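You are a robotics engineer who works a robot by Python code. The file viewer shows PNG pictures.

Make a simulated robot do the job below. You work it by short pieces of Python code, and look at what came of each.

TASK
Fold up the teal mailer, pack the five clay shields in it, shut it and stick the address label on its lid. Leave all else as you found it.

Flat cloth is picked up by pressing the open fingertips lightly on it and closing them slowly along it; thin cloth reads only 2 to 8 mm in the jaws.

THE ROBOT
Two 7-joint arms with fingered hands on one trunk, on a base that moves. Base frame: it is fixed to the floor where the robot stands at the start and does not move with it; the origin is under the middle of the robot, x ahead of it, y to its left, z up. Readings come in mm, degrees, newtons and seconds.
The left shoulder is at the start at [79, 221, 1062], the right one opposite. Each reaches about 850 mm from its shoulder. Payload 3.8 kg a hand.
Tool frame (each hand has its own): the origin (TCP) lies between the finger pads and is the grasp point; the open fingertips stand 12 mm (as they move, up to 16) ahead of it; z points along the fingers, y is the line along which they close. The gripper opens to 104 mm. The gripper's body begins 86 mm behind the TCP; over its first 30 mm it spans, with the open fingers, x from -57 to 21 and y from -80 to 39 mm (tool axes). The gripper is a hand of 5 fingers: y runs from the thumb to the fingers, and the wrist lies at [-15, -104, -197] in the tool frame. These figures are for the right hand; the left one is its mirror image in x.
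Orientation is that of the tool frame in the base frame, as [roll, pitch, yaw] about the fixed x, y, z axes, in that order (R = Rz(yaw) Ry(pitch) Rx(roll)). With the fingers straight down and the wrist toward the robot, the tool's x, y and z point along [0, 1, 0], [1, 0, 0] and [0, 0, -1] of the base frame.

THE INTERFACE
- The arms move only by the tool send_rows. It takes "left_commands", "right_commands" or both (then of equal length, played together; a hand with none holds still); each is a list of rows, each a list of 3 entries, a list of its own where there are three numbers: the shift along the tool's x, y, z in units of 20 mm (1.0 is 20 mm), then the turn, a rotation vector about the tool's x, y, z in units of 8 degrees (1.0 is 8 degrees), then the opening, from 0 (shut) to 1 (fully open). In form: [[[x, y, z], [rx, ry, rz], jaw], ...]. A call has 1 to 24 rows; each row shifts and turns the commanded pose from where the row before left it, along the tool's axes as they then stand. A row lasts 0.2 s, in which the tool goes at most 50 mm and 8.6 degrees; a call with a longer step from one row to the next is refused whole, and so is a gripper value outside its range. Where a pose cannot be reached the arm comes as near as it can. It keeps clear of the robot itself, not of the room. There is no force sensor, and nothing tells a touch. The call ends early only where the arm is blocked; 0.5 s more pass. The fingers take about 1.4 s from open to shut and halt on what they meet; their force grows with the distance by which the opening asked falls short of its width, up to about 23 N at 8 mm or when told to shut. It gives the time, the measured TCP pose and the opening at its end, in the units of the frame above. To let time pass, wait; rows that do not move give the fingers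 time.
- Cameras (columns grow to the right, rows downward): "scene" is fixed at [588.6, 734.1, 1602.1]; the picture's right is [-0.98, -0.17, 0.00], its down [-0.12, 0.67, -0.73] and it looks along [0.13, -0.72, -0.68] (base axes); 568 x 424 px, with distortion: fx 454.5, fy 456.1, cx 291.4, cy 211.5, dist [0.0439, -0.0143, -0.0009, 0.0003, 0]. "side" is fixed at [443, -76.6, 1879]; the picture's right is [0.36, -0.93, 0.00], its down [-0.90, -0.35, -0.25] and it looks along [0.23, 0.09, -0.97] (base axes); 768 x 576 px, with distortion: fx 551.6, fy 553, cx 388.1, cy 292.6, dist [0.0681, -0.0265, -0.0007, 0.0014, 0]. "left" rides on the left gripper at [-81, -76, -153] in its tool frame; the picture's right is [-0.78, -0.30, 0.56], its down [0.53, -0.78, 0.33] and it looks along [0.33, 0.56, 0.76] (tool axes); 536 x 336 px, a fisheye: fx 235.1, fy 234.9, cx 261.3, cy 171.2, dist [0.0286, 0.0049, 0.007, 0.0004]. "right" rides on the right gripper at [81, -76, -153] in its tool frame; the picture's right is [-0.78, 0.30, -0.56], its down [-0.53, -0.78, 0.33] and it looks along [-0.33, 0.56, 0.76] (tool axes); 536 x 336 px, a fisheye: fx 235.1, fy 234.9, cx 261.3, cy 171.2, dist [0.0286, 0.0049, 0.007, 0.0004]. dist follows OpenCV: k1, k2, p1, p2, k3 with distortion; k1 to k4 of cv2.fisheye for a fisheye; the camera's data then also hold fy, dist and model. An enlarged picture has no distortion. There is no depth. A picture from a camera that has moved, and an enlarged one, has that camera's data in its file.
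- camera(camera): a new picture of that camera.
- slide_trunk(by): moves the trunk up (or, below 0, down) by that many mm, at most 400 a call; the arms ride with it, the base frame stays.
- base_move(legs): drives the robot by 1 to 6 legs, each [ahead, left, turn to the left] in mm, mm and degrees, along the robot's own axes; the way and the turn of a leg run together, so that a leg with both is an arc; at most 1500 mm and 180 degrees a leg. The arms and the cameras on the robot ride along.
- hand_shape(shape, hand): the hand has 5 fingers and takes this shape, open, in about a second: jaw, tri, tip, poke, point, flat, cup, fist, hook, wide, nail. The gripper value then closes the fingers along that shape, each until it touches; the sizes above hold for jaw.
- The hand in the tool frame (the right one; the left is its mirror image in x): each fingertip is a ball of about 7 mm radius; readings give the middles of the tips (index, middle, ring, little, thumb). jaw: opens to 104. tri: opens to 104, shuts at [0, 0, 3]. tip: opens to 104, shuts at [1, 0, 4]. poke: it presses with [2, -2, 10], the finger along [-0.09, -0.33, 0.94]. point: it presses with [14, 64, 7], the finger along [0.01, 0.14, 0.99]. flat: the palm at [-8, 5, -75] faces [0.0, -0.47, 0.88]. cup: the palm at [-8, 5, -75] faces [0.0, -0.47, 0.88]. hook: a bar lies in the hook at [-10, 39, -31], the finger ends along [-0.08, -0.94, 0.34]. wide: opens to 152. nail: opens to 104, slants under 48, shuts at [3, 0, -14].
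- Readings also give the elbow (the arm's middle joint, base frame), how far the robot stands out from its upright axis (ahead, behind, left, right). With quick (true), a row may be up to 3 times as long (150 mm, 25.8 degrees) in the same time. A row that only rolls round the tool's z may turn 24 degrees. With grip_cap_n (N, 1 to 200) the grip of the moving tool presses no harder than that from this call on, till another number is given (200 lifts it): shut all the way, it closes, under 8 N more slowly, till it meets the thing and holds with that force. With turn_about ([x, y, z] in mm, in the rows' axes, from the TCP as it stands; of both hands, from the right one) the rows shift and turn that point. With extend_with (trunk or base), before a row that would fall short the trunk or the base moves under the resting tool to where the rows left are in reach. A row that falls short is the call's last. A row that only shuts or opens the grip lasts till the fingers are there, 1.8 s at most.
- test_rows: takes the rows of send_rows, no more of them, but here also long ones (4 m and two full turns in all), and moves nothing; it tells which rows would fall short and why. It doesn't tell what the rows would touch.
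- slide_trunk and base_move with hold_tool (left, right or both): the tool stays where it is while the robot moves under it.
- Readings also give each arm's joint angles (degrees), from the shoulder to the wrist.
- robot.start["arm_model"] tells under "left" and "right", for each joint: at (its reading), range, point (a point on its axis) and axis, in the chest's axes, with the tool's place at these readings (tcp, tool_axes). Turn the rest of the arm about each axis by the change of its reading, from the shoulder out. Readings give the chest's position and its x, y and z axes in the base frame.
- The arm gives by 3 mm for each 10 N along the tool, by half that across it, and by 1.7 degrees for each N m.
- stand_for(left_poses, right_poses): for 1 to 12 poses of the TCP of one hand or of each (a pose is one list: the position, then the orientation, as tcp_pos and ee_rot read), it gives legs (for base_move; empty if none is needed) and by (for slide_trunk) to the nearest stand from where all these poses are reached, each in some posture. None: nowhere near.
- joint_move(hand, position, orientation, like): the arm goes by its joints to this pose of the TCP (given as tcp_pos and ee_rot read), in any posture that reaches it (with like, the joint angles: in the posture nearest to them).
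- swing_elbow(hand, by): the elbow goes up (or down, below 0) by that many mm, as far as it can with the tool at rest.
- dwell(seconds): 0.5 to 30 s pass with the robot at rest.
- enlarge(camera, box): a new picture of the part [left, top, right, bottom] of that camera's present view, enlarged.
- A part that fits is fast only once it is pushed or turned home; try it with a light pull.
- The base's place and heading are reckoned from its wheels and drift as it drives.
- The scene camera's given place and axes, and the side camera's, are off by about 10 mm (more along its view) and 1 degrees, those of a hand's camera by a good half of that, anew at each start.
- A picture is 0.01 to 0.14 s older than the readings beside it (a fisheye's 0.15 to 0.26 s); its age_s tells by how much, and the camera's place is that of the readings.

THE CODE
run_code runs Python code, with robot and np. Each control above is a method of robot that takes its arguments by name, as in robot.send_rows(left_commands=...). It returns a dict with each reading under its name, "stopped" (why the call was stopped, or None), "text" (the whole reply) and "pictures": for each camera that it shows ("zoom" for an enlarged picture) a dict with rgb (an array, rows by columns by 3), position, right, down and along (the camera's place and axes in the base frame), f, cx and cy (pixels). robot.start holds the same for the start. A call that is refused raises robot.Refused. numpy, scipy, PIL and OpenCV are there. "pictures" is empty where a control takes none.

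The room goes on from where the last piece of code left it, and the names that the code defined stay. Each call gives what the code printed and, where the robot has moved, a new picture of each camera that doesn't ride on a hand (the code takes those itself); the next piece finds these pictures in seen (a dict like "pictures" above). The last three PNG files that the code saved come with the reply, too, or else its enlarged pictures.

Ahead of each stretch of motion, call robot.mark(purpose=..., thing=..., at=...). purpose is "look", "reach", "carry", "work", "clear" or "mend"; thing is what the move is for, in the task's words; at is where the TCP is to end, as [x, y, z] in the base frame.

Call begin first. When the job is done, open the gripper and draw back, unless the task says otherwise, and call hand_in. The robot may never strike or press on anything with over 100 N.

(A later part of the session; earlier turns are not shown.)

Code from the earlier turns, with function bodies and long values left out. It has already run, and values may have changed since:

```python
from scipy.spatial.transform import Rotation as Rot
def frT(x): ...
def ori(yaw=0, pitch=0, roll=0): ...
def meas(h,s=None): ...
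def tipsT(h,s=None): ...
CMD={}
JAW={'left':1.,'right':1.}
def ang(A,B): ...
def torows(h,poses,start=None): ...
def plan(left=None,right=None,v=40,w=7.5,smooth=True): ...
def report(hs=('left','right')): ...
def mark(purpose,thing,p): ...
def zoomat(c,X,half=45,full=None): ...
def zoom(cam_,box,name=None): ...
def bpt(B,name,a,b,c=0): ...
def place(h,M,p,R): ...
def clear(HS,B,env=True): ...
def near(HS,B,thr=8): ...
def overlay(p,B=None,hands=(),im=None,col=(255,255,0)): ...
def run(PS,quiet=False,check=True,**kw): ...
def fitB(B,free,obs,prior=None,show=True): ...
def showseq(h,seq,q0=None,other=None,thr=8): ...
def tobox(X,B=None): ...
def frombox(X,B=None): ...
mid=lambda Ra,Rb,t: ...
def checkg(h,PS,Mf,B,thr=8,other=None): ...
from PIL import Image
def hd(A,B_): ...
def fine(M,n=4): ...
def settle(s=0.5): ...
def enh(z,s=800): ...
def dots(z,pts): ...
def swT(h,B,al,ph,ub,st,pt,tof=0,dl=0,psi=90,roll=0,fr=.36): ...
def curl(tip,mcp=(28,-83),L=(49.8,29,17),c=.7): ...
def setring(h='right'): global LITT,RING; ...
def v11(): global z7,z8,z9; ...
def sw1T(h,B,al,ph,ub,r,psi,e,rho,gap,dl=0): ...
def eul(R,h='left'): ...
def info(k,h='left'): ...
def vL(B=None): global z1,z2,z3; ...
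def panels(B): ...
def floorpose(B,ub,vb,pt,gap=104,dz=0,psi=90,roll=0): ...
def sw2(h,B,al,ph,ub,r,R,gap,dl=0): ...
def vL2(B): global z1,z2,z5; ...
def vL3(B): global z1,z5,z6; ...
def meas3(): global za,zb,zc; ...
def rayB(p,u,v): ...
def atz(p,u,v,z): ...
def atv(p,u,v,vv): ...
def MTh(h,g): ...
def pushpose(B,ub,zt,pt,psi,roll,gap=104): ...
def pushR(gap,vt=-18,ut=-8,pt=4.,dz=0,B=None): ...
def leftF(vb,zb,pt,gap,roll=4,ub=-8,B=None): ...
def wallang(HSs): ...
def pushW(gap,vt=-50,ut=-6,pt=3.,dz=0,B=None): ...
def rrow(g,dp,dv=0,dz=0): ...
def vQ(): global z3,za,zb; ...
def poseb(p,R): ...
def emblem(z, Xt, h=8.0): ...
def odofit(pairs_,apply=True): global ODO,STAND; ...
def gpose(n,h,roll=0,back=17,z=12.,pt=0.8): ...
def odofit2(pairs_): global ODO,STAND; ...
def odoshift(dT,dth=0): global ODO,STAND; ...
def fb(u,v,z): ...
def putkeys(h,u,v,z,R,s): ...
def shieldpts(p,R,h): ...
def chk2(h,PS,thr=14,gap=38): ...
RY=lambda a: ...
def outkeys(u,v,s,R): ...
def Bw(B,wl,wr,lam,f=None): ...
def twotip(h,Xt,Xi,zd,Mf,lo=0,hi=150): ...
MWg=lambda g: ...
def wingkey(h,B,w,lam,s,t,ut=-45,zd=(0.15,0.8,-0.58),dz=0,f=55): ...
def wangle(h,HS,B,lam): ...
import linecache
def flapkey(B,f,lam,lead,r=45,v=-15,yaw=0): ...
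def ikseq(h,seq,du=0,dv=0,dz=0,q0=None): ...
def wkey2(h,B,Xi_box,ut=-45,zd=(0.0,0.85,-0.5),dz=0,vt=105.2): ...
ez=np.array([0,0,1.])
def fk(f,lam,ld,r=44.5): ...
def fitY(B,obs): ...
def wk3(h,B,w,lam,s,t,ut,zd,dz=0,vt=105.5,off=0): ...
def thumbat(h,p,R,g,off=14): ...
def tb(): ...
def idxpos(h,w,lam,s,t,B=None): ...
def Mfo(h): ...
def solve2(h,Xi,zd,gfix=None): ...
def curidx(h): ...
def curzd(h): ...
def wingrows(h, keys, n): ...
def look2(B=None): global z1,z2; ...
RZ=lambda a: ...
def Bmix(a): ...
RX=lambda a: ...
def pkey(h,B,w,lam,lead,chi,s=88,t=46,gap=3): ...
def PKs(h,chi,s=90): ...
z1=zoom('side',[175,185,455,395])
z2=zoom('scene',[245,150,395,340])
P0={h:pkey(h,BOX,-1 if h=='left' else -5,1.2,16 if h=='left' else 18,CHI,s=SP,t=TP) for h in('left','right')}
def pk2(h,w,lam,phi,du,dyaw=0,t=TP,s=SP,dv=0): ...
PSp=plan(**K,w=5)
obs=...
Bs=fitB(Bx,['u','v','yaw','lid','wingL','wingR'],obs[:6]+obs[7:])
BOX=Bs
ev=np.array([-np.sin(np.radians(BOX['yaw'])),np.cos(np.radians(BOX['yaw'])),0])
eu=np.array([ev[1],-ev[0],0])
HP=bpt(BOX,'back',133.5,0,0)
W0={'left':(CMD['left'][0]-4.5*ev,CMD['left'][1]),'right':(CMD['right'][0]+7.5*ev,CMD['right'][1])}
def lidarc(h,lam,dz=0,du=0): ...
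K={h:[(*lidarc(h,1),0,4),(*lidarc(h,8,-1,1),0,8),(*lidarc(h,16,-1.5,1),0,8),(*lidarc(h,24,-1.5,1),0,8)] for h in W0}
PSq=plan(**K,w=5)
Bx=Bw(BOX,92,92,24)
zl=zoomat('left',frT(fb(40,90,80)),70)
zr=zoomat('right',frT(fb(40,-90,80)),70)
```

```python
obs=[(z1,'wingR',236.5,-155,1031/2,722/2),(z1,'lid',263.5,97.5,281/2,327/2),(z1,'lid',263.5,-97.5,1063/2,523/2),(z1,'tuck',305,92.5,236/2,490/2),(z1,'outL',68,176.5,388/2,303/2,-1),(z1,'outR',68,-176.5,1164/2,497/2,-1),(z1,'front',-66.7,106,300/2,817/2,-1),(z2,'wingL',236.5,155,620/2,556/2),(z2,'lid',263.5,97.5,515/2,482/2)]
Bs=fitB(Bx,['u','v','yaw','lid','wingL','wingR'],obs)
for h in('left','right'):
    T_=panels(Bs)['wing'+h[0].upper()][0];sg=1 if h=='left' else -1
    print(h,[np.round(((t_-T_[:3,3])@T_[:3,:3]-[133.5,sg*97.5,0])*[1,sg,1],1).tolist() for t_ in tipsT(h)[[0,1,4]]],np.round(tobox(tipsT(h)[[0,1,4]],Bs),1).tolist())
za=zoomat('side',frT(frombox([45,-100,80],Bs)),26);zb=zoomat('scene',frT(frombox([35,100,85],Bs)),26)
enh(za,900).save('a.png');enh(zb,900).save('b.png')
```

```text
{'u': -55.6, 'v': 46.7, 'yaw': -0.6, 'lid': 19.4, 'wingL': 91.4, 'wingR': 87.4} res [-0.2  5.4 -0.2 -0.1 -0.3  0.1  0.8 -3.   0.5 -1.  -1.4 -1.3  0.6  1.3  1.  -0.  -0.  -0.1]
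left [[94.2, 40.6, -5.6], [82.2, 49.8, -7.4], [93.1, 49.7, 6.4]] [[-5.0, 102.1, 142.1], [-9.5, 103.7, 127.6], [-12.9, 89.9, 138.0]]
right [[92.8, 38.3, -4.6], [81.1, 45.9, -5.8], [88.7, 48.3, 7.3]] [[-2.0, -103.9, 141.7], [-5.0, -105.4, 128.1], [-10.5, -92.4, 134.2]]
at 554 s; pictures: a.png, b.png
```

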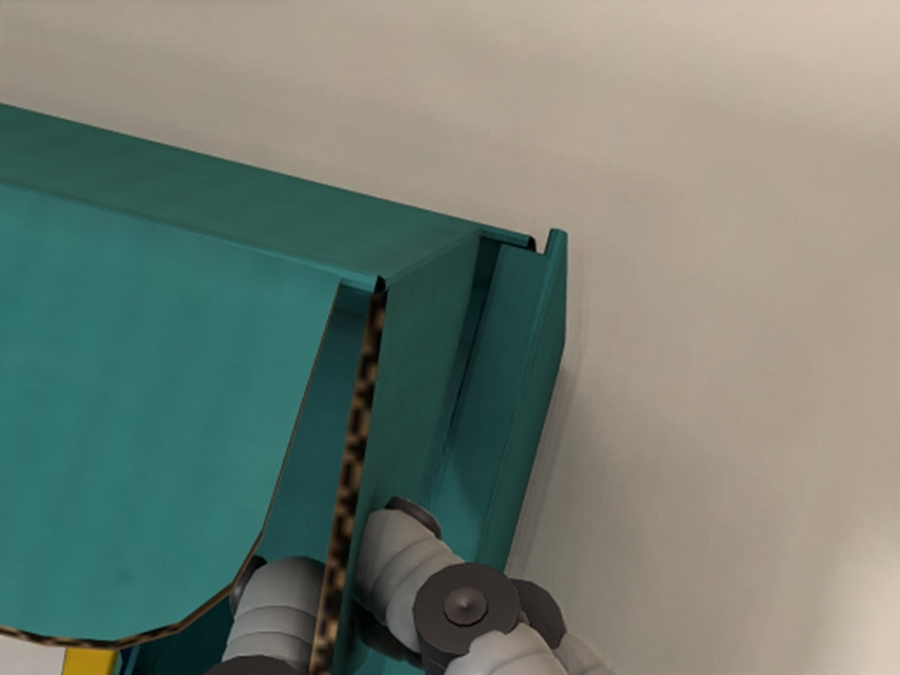

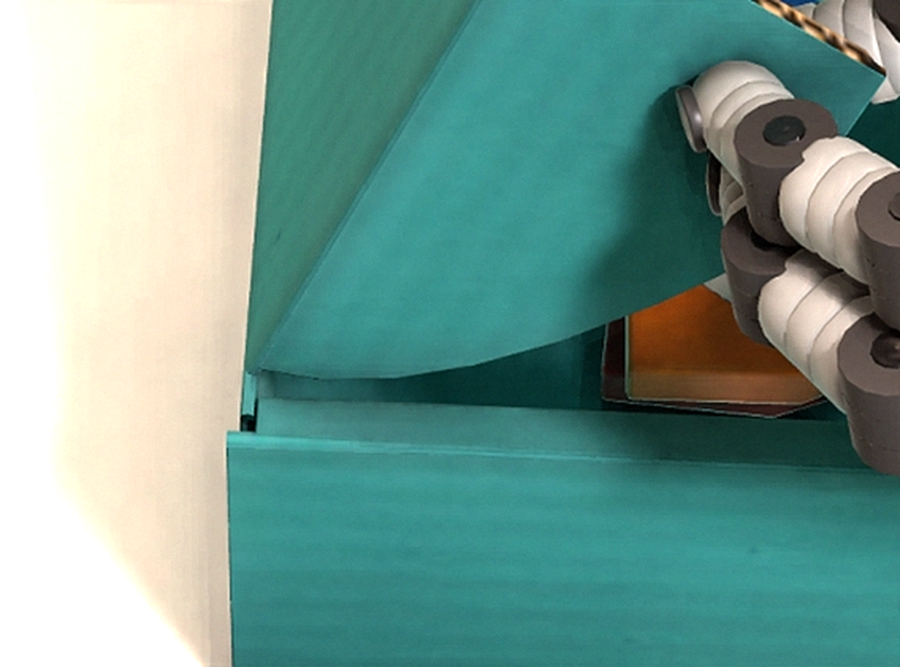

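```python
BOX=Bw(Bs,90.5,89,19.4)
K={h:[(*lidarc(h,32,-1.5,0),0,9),(*lidarc(h,40,-1.5,-1),0,9),(*lidarc(h,48,-1.5,-1.5),0,8)] for h in W0}
PSr=plan(**K,w=5)
for h in K:
    e_=meas(h)[0]-CMD[h][0];p,R,_=PSr[h][-1];print(h,np.round(p+e_,1),near(place(h,MTh(h,3),p+e_,R),Bw(BOX,90,90,44),14))
mark('work','mailer lid',PSr['right'][-1][0])
run(PSr,quiet=True);report();Bx=Bw(BOX,90,90,44);look2(Bx)
za=zoomat('side',frT(frombox([0,-100,80],Bs)),34);zb=zoomat('scene',frT(frombox([0,100,85],Bs)),34)
Image.fromarray(np.hstack([np.array(enh(za,800))[:590],np.array(enh(zb,800))[:590]])).save('a.png')
```

```text
Traceback (most recent call last):
  File "code441", line 5, in <module>
    e_=meas(h)[0]-CMD[h][0];p,R,_=PSr[h][-1];print(h,np.round(p+e_,1),near(place(h,MTh(h,3),p+e_,R),Bw(BOX,90,90,44),14))
                                                                                   ~~~^^^^^
  File "code351", line 3, in MTh
    M=MT(g);M['ring'],M['little']=(RR,LR_) if h=='right' else (RL,LL_);return M
  File "code289", line 4, in MT
    M=dict(MG(min(gap,103.9)));a=M['index'].copy();a[:,0]+=np.linspace(0,2.6,len(a));b=M['middle'].copy();b[:,0]+=np.linspace(0,2,len(b))
           ~~^^^^^^^^^^^^^^^^
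  File "code120", line 13, in MG
    a=np.array(W0[k],float);b=np.array(W104[k],float);c=a+(b-a)*t
ValueError: setting an array element with a sequence. The requested array has an inhomogeneous shape after 2 dimensions. The detected shape was (2, 3) + inhomogeneous part.
at 554 s; pictures: none, as the robot has not moved
```

```python
WP0=W0
src=''.join(linecache.cache['code120'][2])
exec([l for l in src.split('\n') if l.startswith('W0=')][0])
def lidarc(h,lam,dz=0,du=0):
    p,R=WP0[h];c=p+3.5*R[:,2];Q_=Rot.from_rotvec(-np.radians(lam)*ev).as_matrix()
    return HP+Q_@(c-HP)-3.5*R[:,2]+dz*ez+du*eu,R
import ast,types,dis
def namecheck(k0=386):
    asg=set()
    for k in linecache.cache:
        if k.startswith('code') and k[4:].isdigit() and int(k[4:])>=k0:
            try: co=compile(''.join(linecache.cache[k][2]),k,'exec')
            except Exception: continue
            asg|={i.argval for i in dis.get_instructions(co) if i.opname in('STORE_NAME','STORE_GLOBAL')}
    def gl(co):
        s={i.argval for i in dis.get_instructions(co) if i.opname=='LOAD_GLOBAL'}
        for c in co.co_consts:
            if isinstance(c,types.CodeType): s|=gl(c)
        return s
    seen_=set();todo=['plan','run','report','meas','mark','settle','checkg','near','place','MTh','MG','MRw','zoom','zoomat','cam','overlay','fitB','TZ','T3','enh','ik','showseq','frombox','tobox','bpt','panels','tipsT','draw','odoshift','test','jmove','envdist','clear','hd','mid','ang','ori','atz','poseb','shoulder','chT']
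    while todo:
        n=todo.pop()
        if n in seen_ or n not in globals(): continue
        seen_.add(n);f=globals()[n]
        if isinstance(f,types.FunctionType):
            g=gl(f.__code__);todo+=list(g)
            if g&asg: print(n,g&asg)
namecheck()
```

```text
tobox {'BOX'}
frombox {'BOX'}
MG {'W0'}
at 554 s; pictures: none, as the robot has not moved
```

```python
for h in K:
    e_=meas(h)[0]-CMD[h][0];p,R,_=PSr[h][-1];print(h,np.round(p+e_,1),near(place(h,MTh(h,3),p+e_,R),Bw(BOX,90,90,44),14))
mark('work','mailer lid',PSr['right'][-1][0])
run(PSr,quiet=True);report();Bx=Bw(BOX,90,90,44);look2(Bx)
za=zoomat('side',frT(frombox([0,-100,80],Bs)),34);zb=zoomat('scene',frT(frombox([0,100,85],Bs)),34)
Image.fromarray(np.hstack([np.array(enh(za,800))[:590],np.array(enh(zb,800))[:590]])).save('a.png')
```

```text
left [-88.6 144.5  98.5] {'index/wingL': -2.2, 'middle/wingL': -2.0, 'thumb/wingL': 1.4, 'ring/outL': 8.3, 'middle/outL': 9.7, 'middle/spL': 9.7, 'ring/spL': 9.8, 'middle/inL': 9.9, 'ring/front': 11.3, 'ring/efL': 13.1, 'ring/inL': 13.2, 'little/outL': 13.8}
right [-88.5 -53.6  99.9] {'thumb/wingR': -1.8, 'index/wingR': 0.8, 'middle/wingR': 1.1, 'ring/outR': 10.4, 'middle/spR': 11.2, 'middle/outR': 11.2, 'ring/spR': 11.7, 'middle/inR': 11.8, 'ring/front': 13.4, 'little/outR': 13.9}
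left tcp [-88.1 142.6  99.1] err [-0.9  2.5  5.3] rot err [-0.1 -1.   0.9] gap 4.6 q [  3.  15. -27. 129. -40. -66. 133.] elbow [-561.  294.   47.]
   tips [[-80.1, 148.1, 104.3], [-85.1, 148.2, 89.1], [-155.5, 165.1, 96.4], [-162.6, 165.3, 87.5], [-89.0, 135.5, 101.0]]
right tcp [-87.5 -52.7 100.5] err [ 0.6 -5.1  4.1] rot err [-0.1 -0.9 -1.2] gap 0.0 q [ 32.  27. -59. 122. -34. -90. 156.] elbow [-436. -323.   85.]
   tips [[-80.8, -56.0, 103.0], [-83.8, -57.7, 92.4], [-154.7, -75.0, 98.0], [-163.8, -75.0, 89.3], [-88.5, -44.3, 98.8]]
at 556 s; pictures: scene, side, b.png, c.png, a.png
```

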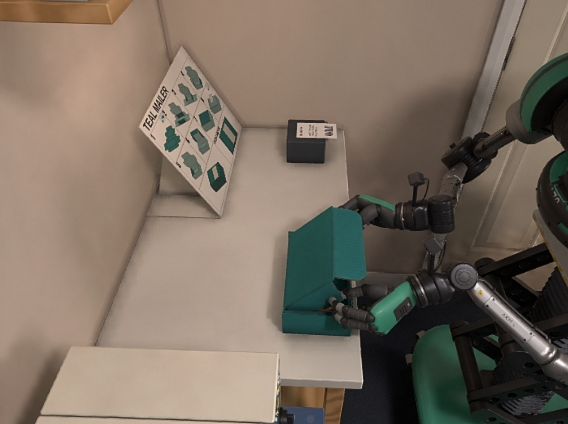

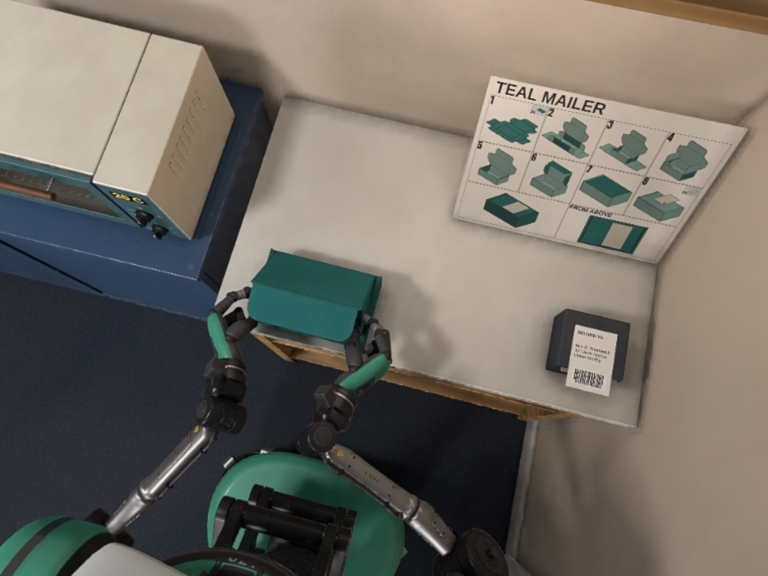

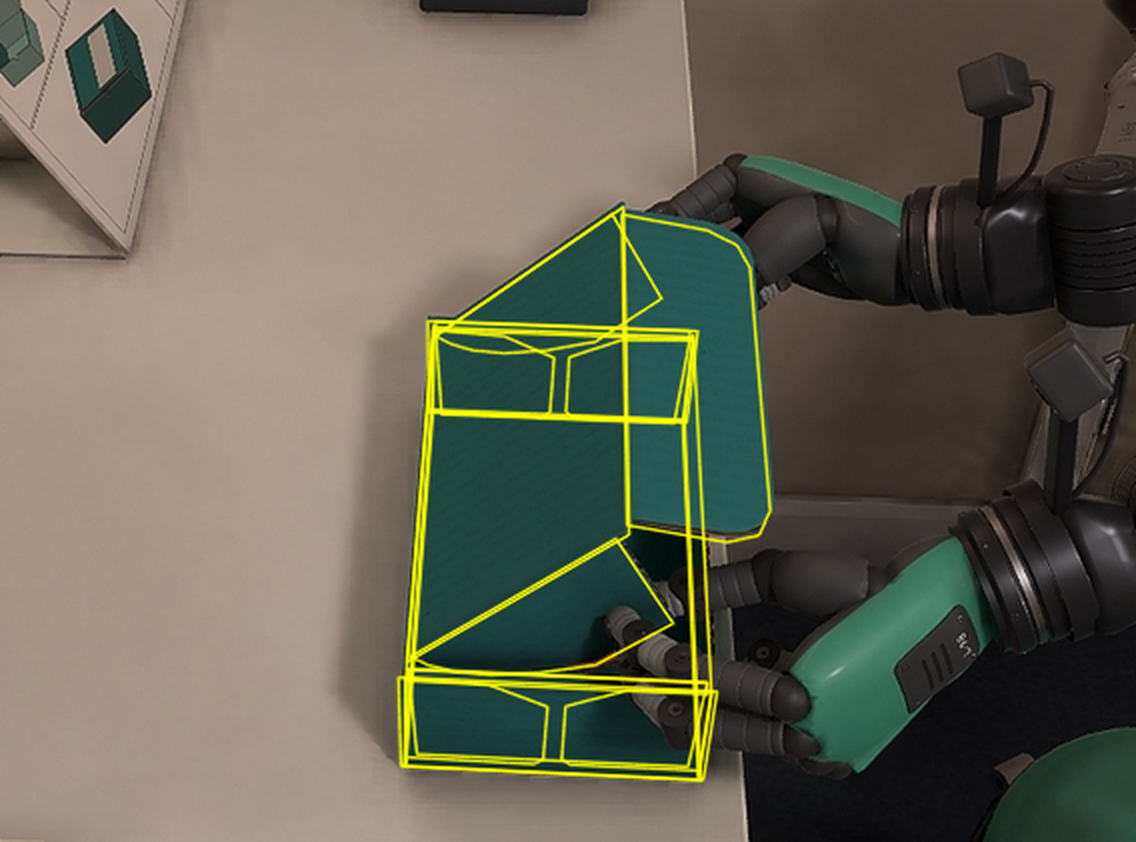

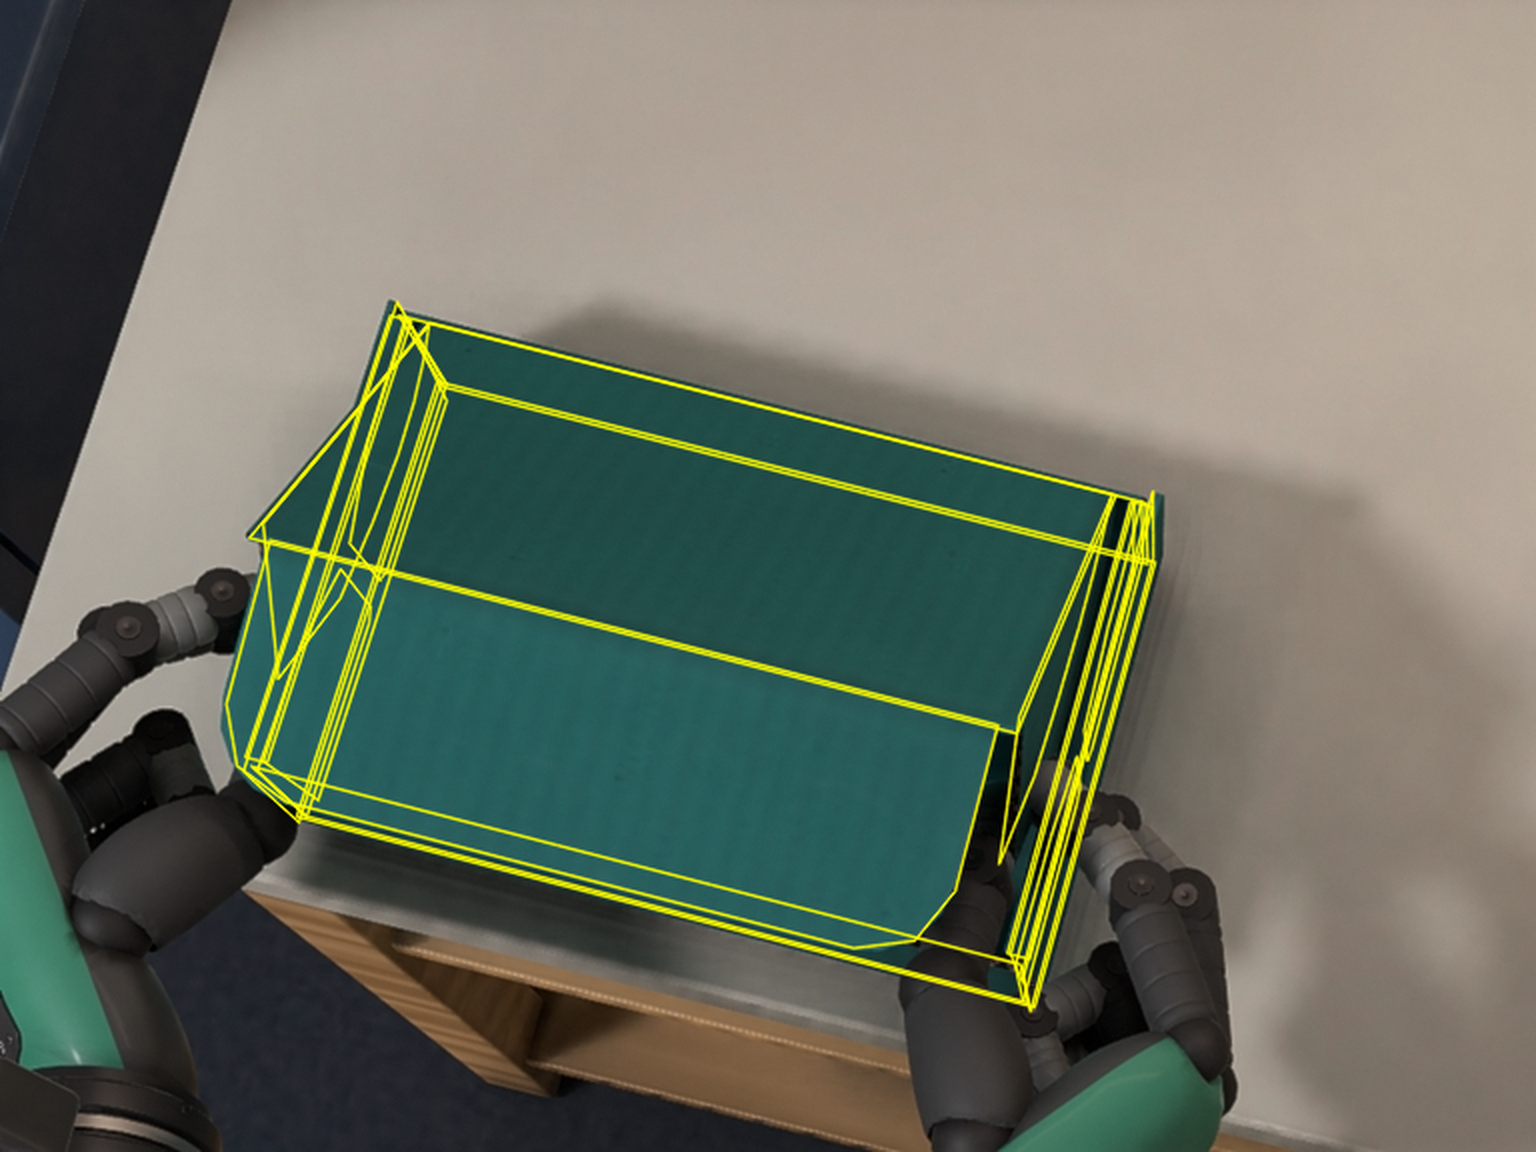

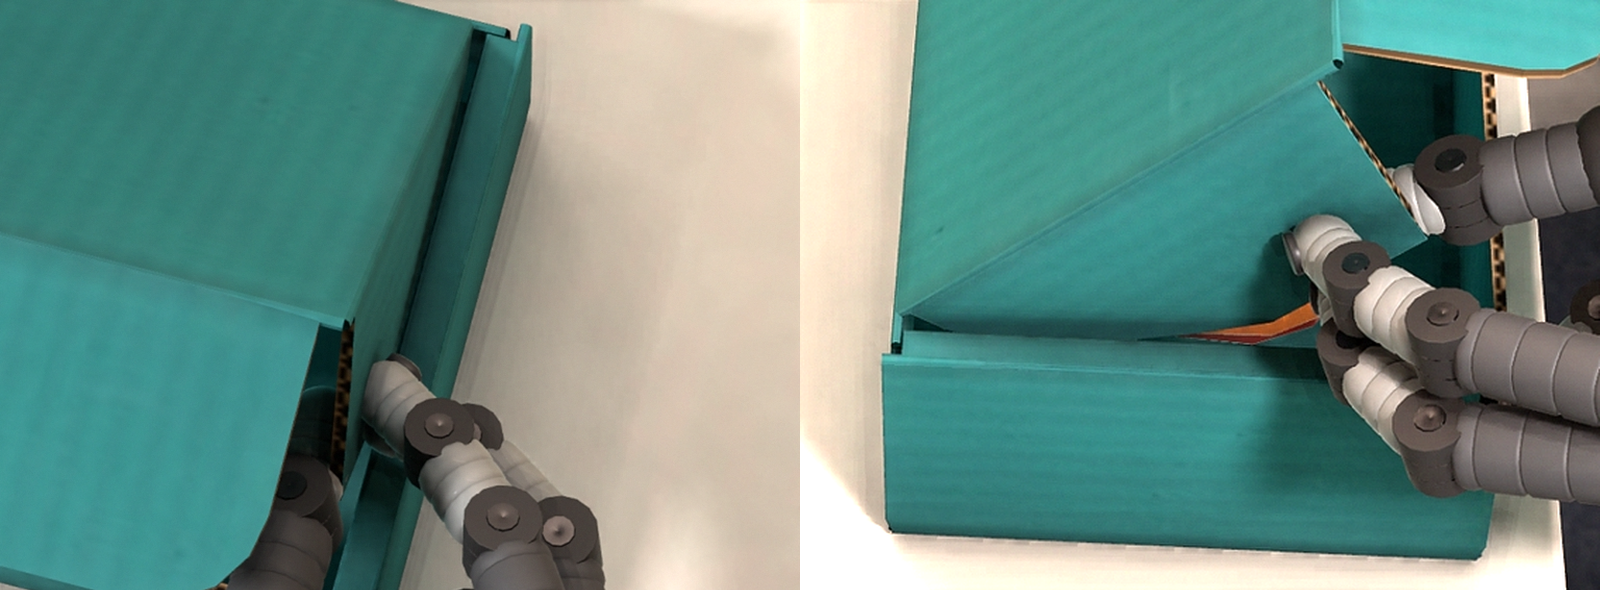

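```python
BOX=Bw(BOX,89,89,44,58)
GT=40
def tkey(B,lam,f,pitch,r=34,v=0,gap=GT,push=0):
    Bx=Bw(B,89,89,lam,f);M=MTh('right',gap);R=ori(B['yaw'],pitch,0)
    X=bpt(Bx,'tuck',263.5+r,v,-8.7+push)
    return X-R@M['thumb'][-1,:3],R,M,Bx
def skey(B,pitch=15,gap=50,v=-18,z=58,yawo=-94,clr=1.0):
    M=MTh('left',gap);R=ori(B['yaw']+yawo,pitch,0);p=frombox([75.3+clr,v,z],B)-R@(M['index'][-1,:3]*[-1,1,1])
    return p,R,M,B
TK=[(42,58,14),(44,75,14),(45,92,15),(46,109,20),(54,109,28),(62,109,36),(68,107,41)]
seq=[tkey(BOX,*a) for a in TK]
for yawo,pt in((-94,15),(-97,15),(-97,25)):
    ks=skey(BOX,pt,yawo=yawo);HS=place('left',ks[2],*ks[:2]);print(np.round(tobox(HS['thumb'][-1,:3]),1),round(ang(ks[1],CMD['left'][1])))
    showseq('left',[ks],q0=[50,30,-40,80,66,-80,-40],thr=20)
showseq('right',seq,q0=[70,27,-82,117,-35,-84,85],other=HS,thr=12)
```

```text
[[89.3 44.4 42.4]] 161
[32. 59. 53.] [ 84.   2. -41.  11.  93. -85. -95.] e [1.2 0.4] d 626 oth None {'index/lid': 0.8, 'index/back': 0.8, 'thumb/lid': 11.8, 'thumb/back': 11.8, 'middle/lid': 18.8, 'middle/back': 18.8}
[[92.5 43.6 42.4]] 164
[33. 58. 53.] [  89.   -2.  -33.    3.   85.  -86. -102.] e [19.8  4.1] d 635 oth None {'index/lid': 0.6, 'index/back': 0.6, 'thumb/lid': 15.7, 'thumb/back': 15.7, 'middle/lid': 18.4, 'middle/back': 18.4}
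[[92.1 39.9 31.7]] 158
[33. 57. 48.] [  85.    1.  -26.    3.   87.  -88. -105.] e [15.6  3.3] d 645 oth None {'index/lid': 0.9, 'index/back': 0.9, 'thumb/lid': 15.2, 'thumb/back': 15.2, 'middle/lid': 18.7, 'middle/back': 18.7}
[-85.  47. 176.] [101.  21. -90. 110.  41. -89.  89.] e 0 d 407 oth 77 {'thumb/tuck': 0.2}
[-88.  47. 162.] [102.  21. -93. 110.  41. -87.  92.] e 0 d 405 oth 72 {'thumb/tuck': 0.2, 'middle/lid': 8.0, 'index/lid': 8.1, 'index/tuck': 11.7, 'middle/tuck': 11.7}
[-85.  47. 151.] [ 99.  21. -93. 110.  37. -88.  91.] e 0 d 405 oth 65 {'thumb/tuck': 0.2, 'middle/lid': 4.4, 'index/lid': 4.5}
[-80.  47. 143.] [ 92.  22. -90. 111.  26. -90.  90.] e 0 d 400 oth 60 {'thumb/tuck': 0.2, 'middle/lid': 5.5, 'index/lid': 5.6, 'ring/tuck': 11.8, 'ring/lid': 11.8}
[-90.  47. 130.] [ 73.  21. -81. 115.   3. -95.  82.] e 0 d 383 oth 69 {'thumb/tuck': 0.2, 'middle/lid': 5.5, 'index/lid': 5.6, 'ring/tuck': 11.8, 'ring/lid': 11.8}
[-97.  47. 115.] [ 36.  11. -58. 117. -33. -83.  57.] e 0 d 377 oth 78 {'thumb/tuck': 0.2, 'middle/lid': 5.5, 'index/lid': 5.6, 'ring/tuck': 11.8, 'ring/lid': 11.8}
[-103.   47.  104.] [ 25.   8. -54. 116. -46. -72.  55.] e 0 d 379 oth 83 {'thumb/tuck': 0.2, 'middle/lid': 5.0, 'index/lid': 5.1, 'thumb/front': 7.4}
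at 556 s; pictures: none, as the robot has not moved
```

```python
def skey(B,pitch=15,gap=50,v=-10,z=58,yawo=-84,clr=1.0,lean=0):
    M=MTh('left',gap);R=RZ(B['yaw'])@RY(-lean)@ori(yawo,pitch,0);p=frombox([75.3,v,z],B)-R@(M['index'][-1,:3]*[-1,1,1])
    for it in range(4):
        c=clear(place('left',fine(M,2),p,R),B,False);d=min(v_ for (a,b),v_ in c.items() if b in('back','lid'));p=p+(clr-d)*eu
    return p,R,M,B
for yawo,pt,lean,v,z in((-84,10,15,-5,60),(-84,10,22,-5,60),(-80,20,15,-5,62),(-84,20,20,5,62),(-75,20,10,5,62)):
    ks=skey(BOX,pt,yawo=yawo,lean=lean,v=v,z=z);HS=place('left',ks[2],*ks[:2]);print((yawo,pt,lean),np.round(tobox(HS['thumb'][-1,:3]),1),np.round(tobox(HS['index'][-1,:3]),1),round(ang(ks[1],CMD['left'][1])),np.round(tobox(HS['cam'][-1,:3])),[round(hd(HS,place('right',k[2],*k[:2]))) for k in seq])
    showseq('left',[ks],q0=[50,30,-40,80,66,-80,-40],thr=20)
```

```text
(-84, 10, 15) [[84.9 59.7 50.8]] [[80.5 -5.  60. ]] 159 [[-48. 129. 175.]] [48, 44, 37, 33, 42, 53, 60]
[31. 74. 60.] [ 64.  24. -43.  66.  85. -67. -71.] e 0 d 553 oth None {'thumb/lid': 1.2, 'thumb/back': 1.2, 'index/lid': 3.2, 'index/back': 3.2, 'cam/tuck': 14.8, 'cam/lid': 15.3, 'cam/wingL': 19.7, 'thumb/wingL': 19.7}
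(-84, 10, 22) [[87.8 59.7 51.4]] [[82.3 -5.  60. ]] 161 [[-59. 129. 158.]] [44, 38, 31, 27, 35, 44, 52]
[33. 74. 60.] [ 59.  25. -40.  72.  82. -62. -73.] e 0 d 536 oth None {'thumb/back': 1.0, 'thumb/lid': 1.0, 'index/back': 3.2, 'index/lid': 3.2, 'cam/tuck': 10.8, 'thumb/wingL': 19.1}
(-80, 20, 15) [[90.8 57.  41.1]] [[87.5 -5.1 62. ]] 152 [[-46. 145. 147.]] [60, 55, 48, 43, 51, 60, 67]
[37. 73. 56.] [ 57.  21. -32.  63.  89. -66. -79.] e 0 d 559 oth None {'thumb/lid': 1.2, 'thumb/back': 1.2, 'index/lid': 10.4, 'index/back': 10.4, 'thumb/wingL': 13.5, 'thumb/spL': 17.4, 'thumb/inL': 17.4}
(-84, 20, 20) [[92.  67.  42.9]] [[82.8  4.9 62. ]] 157 [[-48. 162. 139.]] [58, 52, 46, 41, 48, 55, 62]
[35. 83. 57.] [ 56.  22. -31.  65.  90. -67. -86.] e 0 d 556 oth None {'thumb/back': 1.1, 'thumb/lid': 1.1, 'index/lid': 4.7, 'index/back': 4.7, 'thumb/wingL': 6.2, 'thumb/spL': 9.3, 'thumb/inL': 9.3, 'thumb/outL': 12.6, 'thumb/ebL': 13.3}
(-75, 20, 10) [[89.6 66.5 39.9]] [[93.4  4.9 62. ]] 146 [[-45. 145. 156.]] [70, 65, 58, 54, 62, 71, 79]
[40. 83. 55.] [ 57.  21. -31.  63.  87. -65. -72.] e 0 d 560 oth None {'thumb/lid': 1.1, 'thumb/back': 1.1, 'thumb/wingL': 7.4, 'thumb/spL': 10.5, 'thumb/inL': 10.5, 'thumb/outL': 13.8, 'thumb/ebL': 14.3, 'index/back': 17.4, 'index/lid': 17.4}
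at 556 s; pictures: none, as the robot has not moved
```

```python
kS=skey(BOX,14,yawo=-87,lean=15,v=-6,z=60,clr=2.5);HS=place('left',kS[2],*kS[:2]);showseq('left',[kS],q0=[50,30,-40,80,66,-80,-40],thr=20)
kT=tkey(BOX,42,58,20,v=6,push=-14)
cl=CMD['left'];cr=CMD['right']
rel={'left':cl[0]+2*ev+4.5*ez,'right':cr[0]-4*ev+4*ez}
klr=[(rel['left'],cl[1],26/104,10)];krr=[(rel['right'],cr[1],26/104,10)]
kl=[(rel['left']-42*eu+10*ev+6*ez,cl[1],30/104,22),(fb(-85,160,135),mid(cl[1],kS[1],.22),36/104,34),(fb(-30,175,185),mid(cl[1],kS[1],.52),42/104,34),(fb(55,100,165),mid(cl[1],kS[1],.85),50/104,34),(kS[0]+14*eu+6*ev+50*ez,kS[1],50/104,30),(kS[0]+8*eu+10*ez,kS[1],50/104,18),(kS[0],kS[1],50/104,7)]
kr=[(rel['right']-42*eu-10*ev+6*ez,cr[1],30/104,22),(fb(-105,-135,135),mid(cr[1],kT[1],.25),36/104,22),(fb(-95,-100,205),mid(cr[1],kT[1],.6),GT/104,22),(kT[0]+[-6,-20,20],mid(cr[1],kT[1],.92),GT/104,22),(kT[0],kT[1],GT/104,12)]
sv={h:(CMD[h],JAW[h]) for h in CMD}
for h in CMD: CMD[h]=(rel[h],CMD[h][1]);JAW[h]=26/104
PSs=plan(left=kl,right=kr,w=8.2)
for h in CMD: CMD[h],JAW[h]=sv[h]
for h in PSs: checkg(h,PSs,lambda j:MTh(h,j*104),BOX,thr=20)
print([round(hd(place('right',MTh('right',38),*a[:2]),place('left',MTh('left',40),*b[:2]))) for a,b in zip(PSs['right'],PSs['left'])])
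print(robot.test_rows(**{h+'_commands':torows(h,PSs[h][::2]+PSs[h][-1:]) for h in PSs})['text'])
ikseq('left',PSs['left'][::3]);ikseq('right',PSs['right'][::3]);
```

```text
[33. 72. 58.] [ 64.  21. -40.  61.  89. -69. -79.] e 0 d 565 oth None {'index/lid': 2.6, 'index/back': 2.6, 'thumb/lid': 4.1, 'thumb/back': 4.1, 'thumb/wingL': 19.9}
left 27 rows {'index/back': (2.6, 26), 'index/lid': (2.6, 26), 'thumb/lid': (4.1, 26), 'thumb/back': (4.1, 26), 'index/wingL': (7.9, 0), 'middle/wingL': (8.9, 0), 'middle/outL': (10.5, 0), 'middle/spL': (10.5, 0), 'middle/inL': (13.4, 0), 'thumb/wingL': (15.0, 0), 'middle/efL': (16.1, 0), 'ring/outL': (16.6, 0), 'middle/front': (19.2, 1), 'ring/spL': (19.3, 0), 'ring/front': (19.6, 0)}
right 27 rows {'middle/wingR': (10.1, 0), 'index/wingR': (10.1, 0), 'thumb/wingR': (10.7, 0), 'middle/outR': (12.4, 0), 'middle/spR': (12.4, 0), 'ring/outR': (13.8, 0), 'middle/inR': (15.6, 0), 'ring/spR': (16.0, 0), 'ring/front': (16.9, 0), 'thumb/tuck': (17.2, 0), 'middle/efR': (18.5, 0), 'ring/efR': (18.6, 0), 'ring/inR': (19.5, 0)}
[63, 72, 94, 132, 179, 207, 221, 231, 237, 241, 244, 245, 246, 242, 234, 219, 192, 163, 134, 108, 91, 79, 78, 78, 75, 69, 65]
right hand would fall short: row 5, 6, 7, 8 (row 5: joint 4 at its end (1 is at the shoulder); short by 7.0 mm and 3.0 degrees; another posture of the arm reaches the last pose; with extend_with the robot looks for a place from which the rows are in reach)
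left fingertips at the last pose, as now bent (base frame): [[717.0, 154.0, 855.0], [733.0, 155.0, 860.0], [727.0, 184.0, 926.0], [738.0, 188.0, 932.0], [722.0, 169.0, 855.0]]
right fingertips at the last pose, as now bent (base frame): [[610.0, 133.0, 990.0], [614.0, 121.0, 991.0], [582.0, 100.0, 1053.0], [579.0, 87.0, 1057.0], [598.0, 125.0, 988.0]]
   [-104.  144.  100.] [ -5.   3. -21. 132. -41. -58. 121.] e 0 d 308 m 12
   [-135.  173.  114.] [-16.   9. -12. 141. -29. -46. 107.] e 0 d 267 m 3
   [-139.  209.  138.] [-20.  25.   5. 141.   5. -30.  80.] e 0 d 264 m 3
   [-115.  219.  170.] [-17.  54.  12. 133.  33. -16.  65.] e 0 d 302 m 11
   [-79. 221. 185.] [ 34.  86. -39. 118.  17.   8.  88.] e 0 d 370 m 26
   [-41. 193. 179.] [ 81.  74. -80. 102. -27.  25. 116.] e 0 d 436 m 42
   [  0. 146. 165.] [ 88.  55. -81.  84. -42.  43. 112.] e 0 d 500 m 60
   [ 46.  81. 114.] [ 86.  32. -77.  60. -56.  57. 100.] e 0 d 568 m 55
   [39. 72. 65.] [ 81.  30. -74.  58. -60.  56.  96.] e 0 d 570 m 53
   [-97. -53. 101.] [  2.  -0. -34. 124. -51. -65. 128.] e 0 d 345 m 20
   [-133.  -62.  107.] [ -5.   2. -35. 132. -53. -65. 125.] e 0 d 310 m 12
   [-158.  -83.  125.] [ -7.   8. -32. 141. -45. -68. 106.] e 0 d 263 m 3
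   [-161.  -84.  154.] [  0.   9. -31. 143. -36. -76.  86.] e [22.1  2.8] d 242 m 1
   [-156.  -65.  193.] [ 13.   3. -33. 143. -31. -89.  65.] e [15.4  2.2] d 245 m 1
   [-146.  -41.  207.] [ 23.  -1. -35. 140. -28. -96.  52.] e 0 d 270 m 4
   [-119.   -4.  211.] [  35.   -2.  -38.  129.  -24. -100.   48.] e 0 d 320 m 15
   [-96.  30. 213.] [  48.    1.  -44.  119.  -14. -104.   48.] e 0 d 368 m 11
   [-90.  47. 203.] [  59.    7.  -52.  114.   -2. -104.   55.] e 0 d 389 m 11
at 556 s; pictures: scene, side
```

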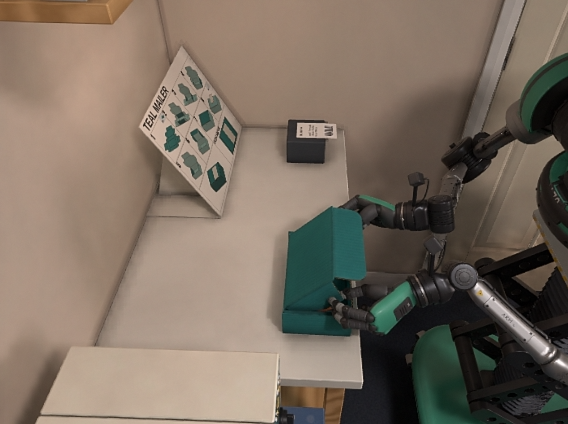

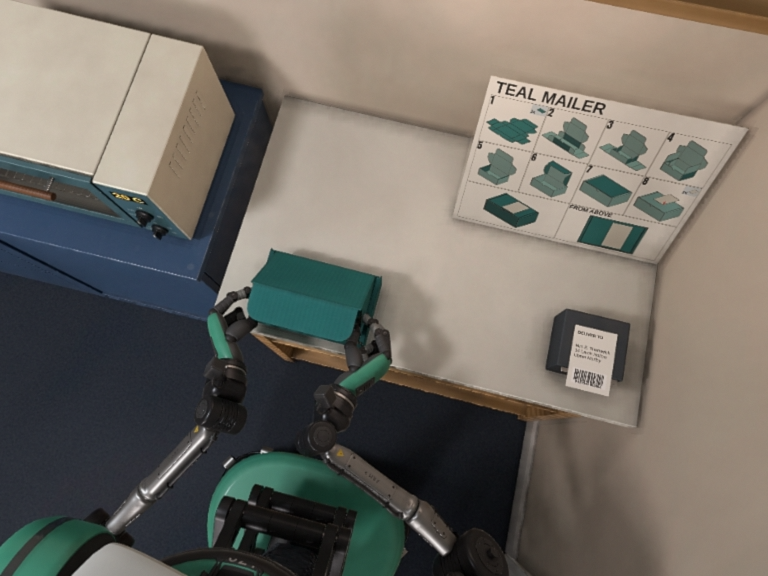

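```python
mark('clear','mailer lid wings',rel['right'])
run({h:[(CMD[h][0]+(rel[h]-CMD[h][0])*a,CMD[h][1],g/104) for a,g in((.5,8),(1,18),(1,27))] for h in rel},quiet=True);settle(0.5);report();look2(BOX)
za=zoomat('side',frT(frombox([0,-100,80],Bs)),34);zb=zoomat('scene',frT(frombox([0,100,85],Bs)),34)
Image.fromarray(np.hstack([np.array(enh(za,800))[:590],np.array(enh(zb,800))[:590]])).save('a.png')
```

```text
left tcp [-89.7 142.4  98.4] err [-2.5  0.3  0.1] rot err [-0.2 -0.1  0. ] gap 28.0 q [  3.  15. -27. 130. -38. -66. 132.] elbow [-560.  293.   45.]
   tips [[-75.0, 159.3, 102.0], [-80.2, 160.4, 86.6], [-148.7, 159.5, 94.1], [-158.2, 160.3, 85.7], [-96.1, 122.0, 99.9]]
right tcp [-88.4 -51.2 100.1] err [-0.2  0.4 -0.3] rot err [-0.   0.  -0.1] gap 27.7 q [ 32.  28. -58. 123. -32. -89. 155.] elbow [-437. -325.   89.]
   tips [[-74.0, -68.0, 103.9], [-80.0, -69.3, 86.9], [-147.4, -67.8, 96.1], [-157.0, -69.1, 88.2], [-94.7, -29.6, 101.7]]
at 558 s; pictures: scene, side, b.png, c.png, a.png
```

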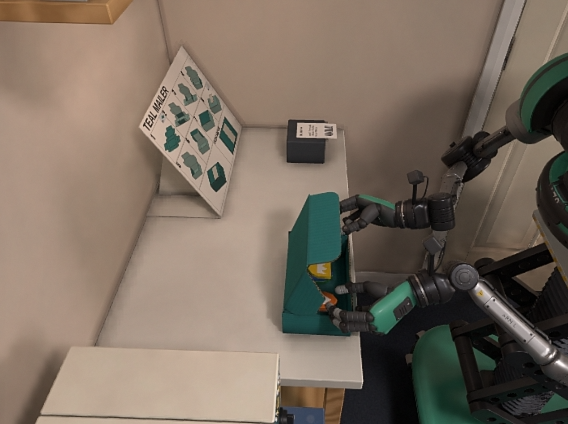

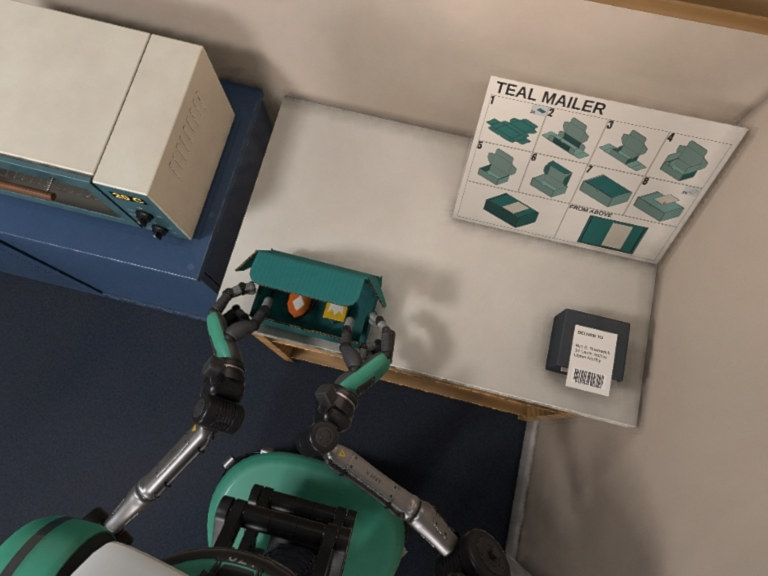

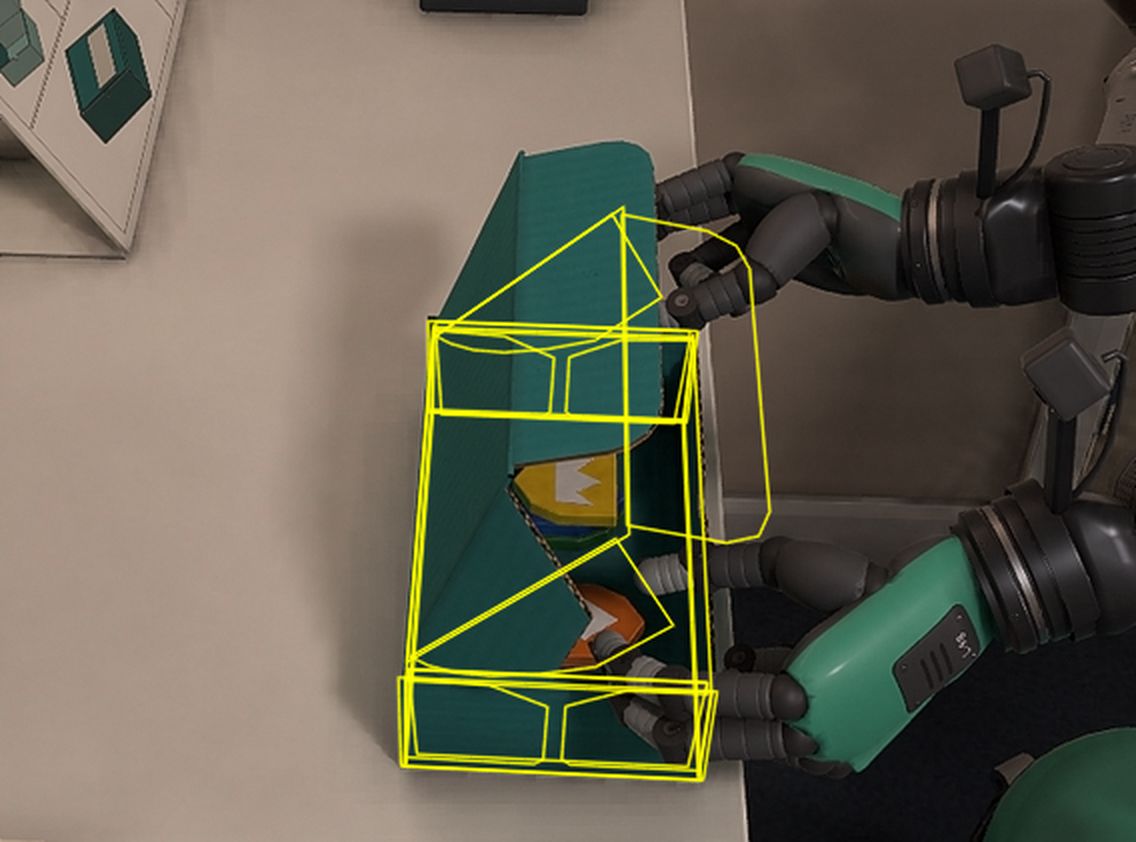

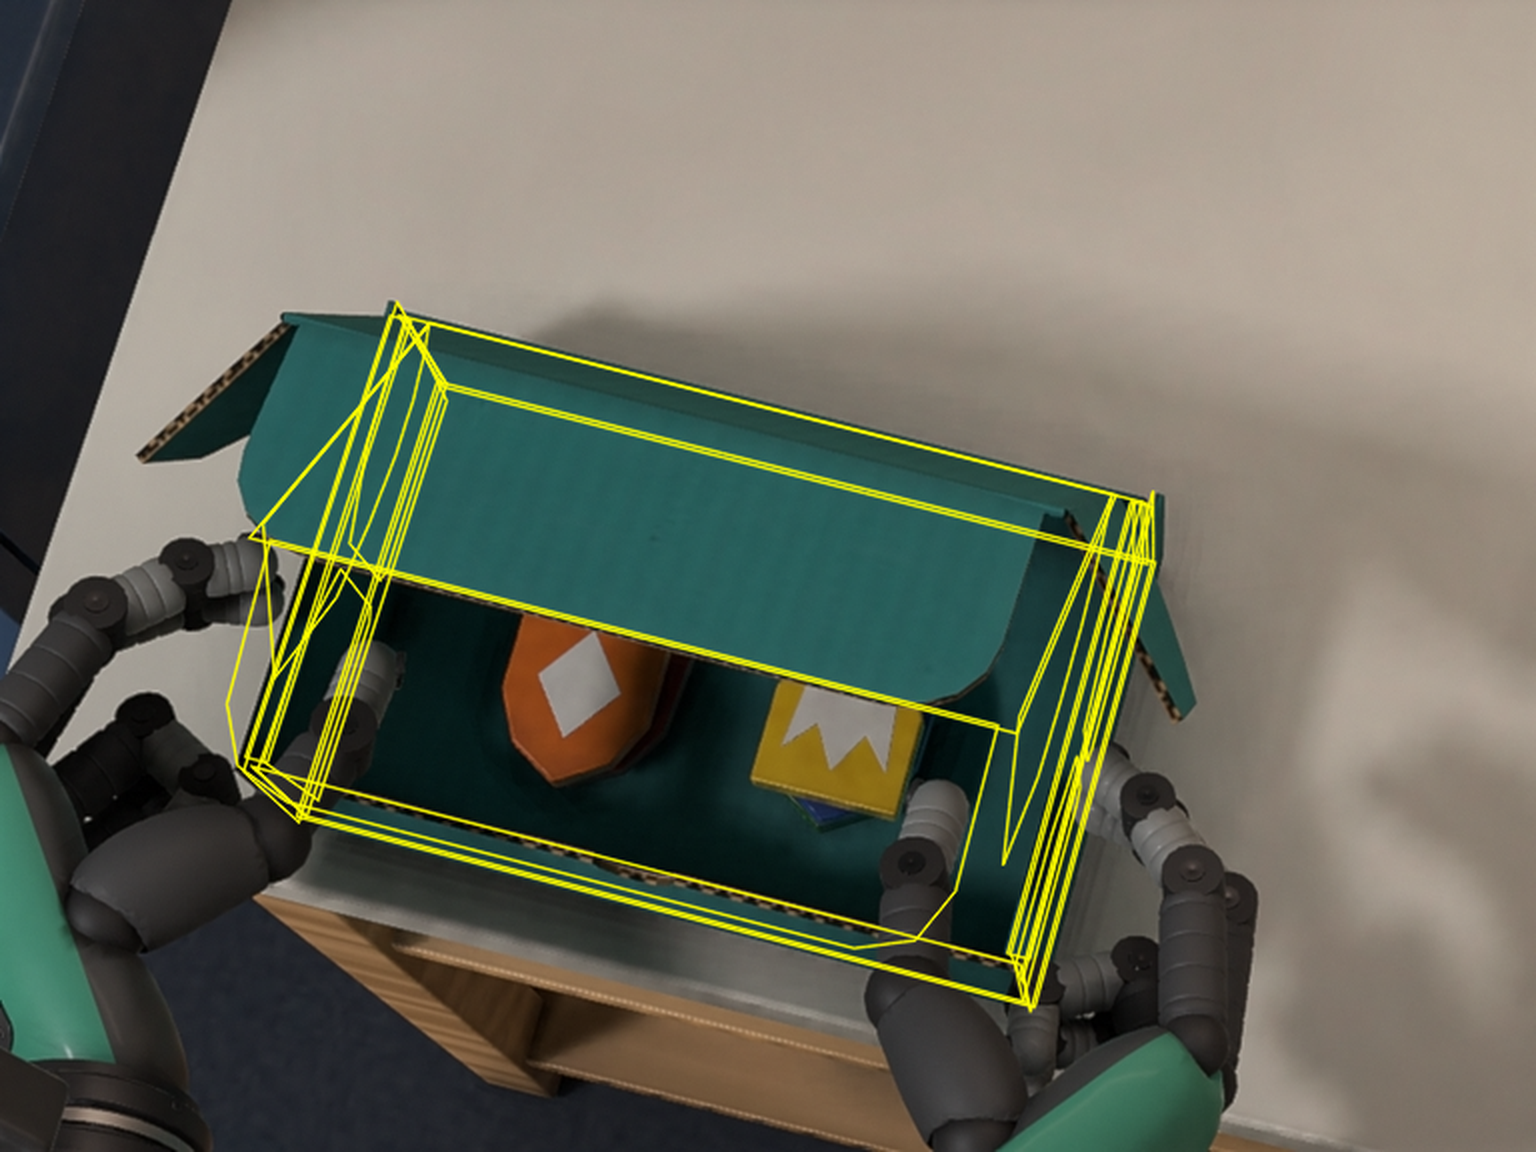

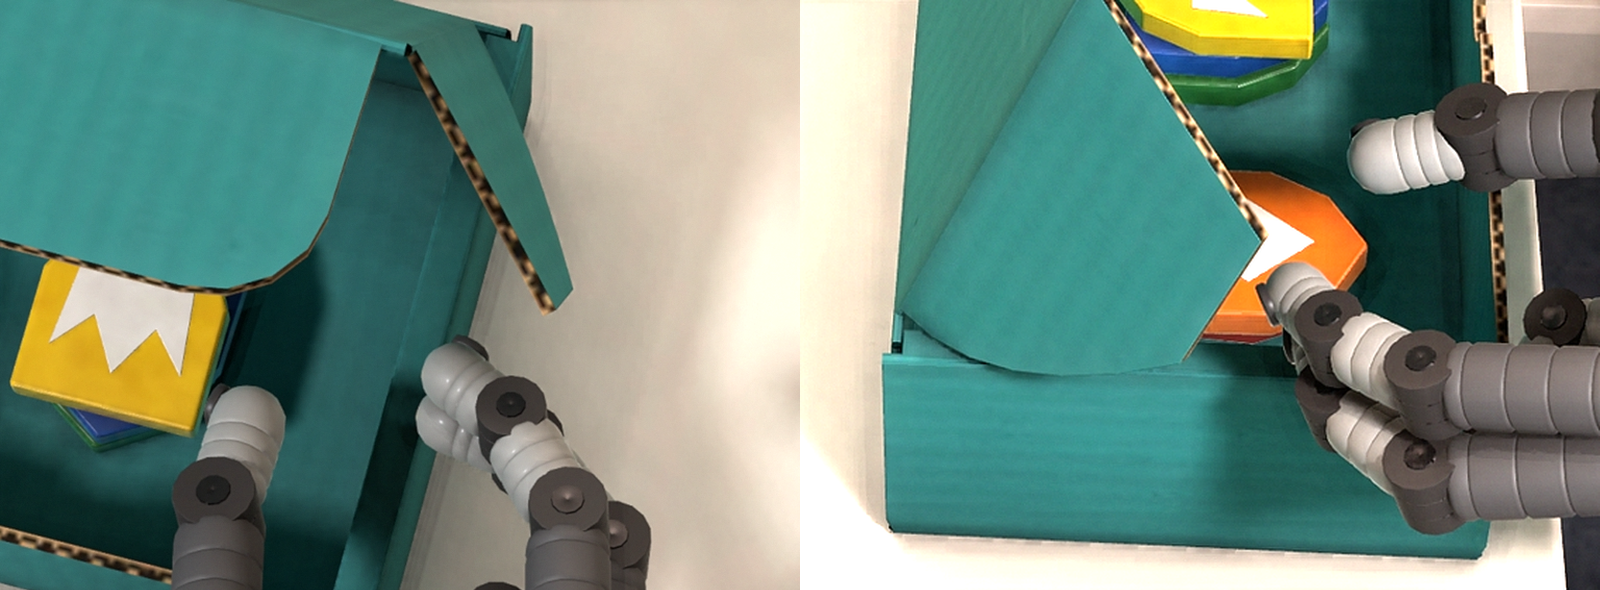

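```python
z1=zoom('side',[215,205,435,370]);z2=zoom('scene',[235,160,405,350])
obs=[(z1,'wingR',236.5,-155,1177/2,718/2),(z1,'wingR',192,-155,1195/2,704/2),(z1,'wingL',236.5,155,141/2,458/2),(z1,'lid',263.5,97.5,283/2,317/2),(z1,'lid',263.5,-97.5,1065/2,514/2),(z1,'tuck',305,92.5,238/2,480/2),(z1,'outL',68,176.5,388/2,303/2,-1),(z1,'outR',68,-176.5,1164/2,497/2,-1),(z2,'wingL',236.5,155,591/2,615/2),(z2,'lid',263.5,97.5,510/2,477/2),(z2,'outL',-68,176.5,715/2,690/2,-1)]
Bs=fitB(Bw(BOX,55,55,18),['u','v','yaw','lid','wingL','wingR','tuck'],obs);BOX=Bs;look2(BOX)
ev=np.array([-np.sin(np.radians(BOX['yaw'])),np.cos(np.radians(BOX['yaw'])),0]);eu=np.array([ev[1],-ev[0],0])
```

```text
{'u': -56.3, 'v': 46.0, 'yaw': -0.6, 'lid': 18.0, 'wingL': 51.5, 'wingR': 50.4, 'tuck': 66.1} res [ 0.8  0.5 -0.4 -0.  -0.   0.5  0.4  0.1  0.5 -0.1  2.4 -0.6  0.9 -0.1 -1.  -0.5  0.1  1.6 -0.3  0.6  1.4  1.4]
at 558 s; pictures: b.png, c.png
```

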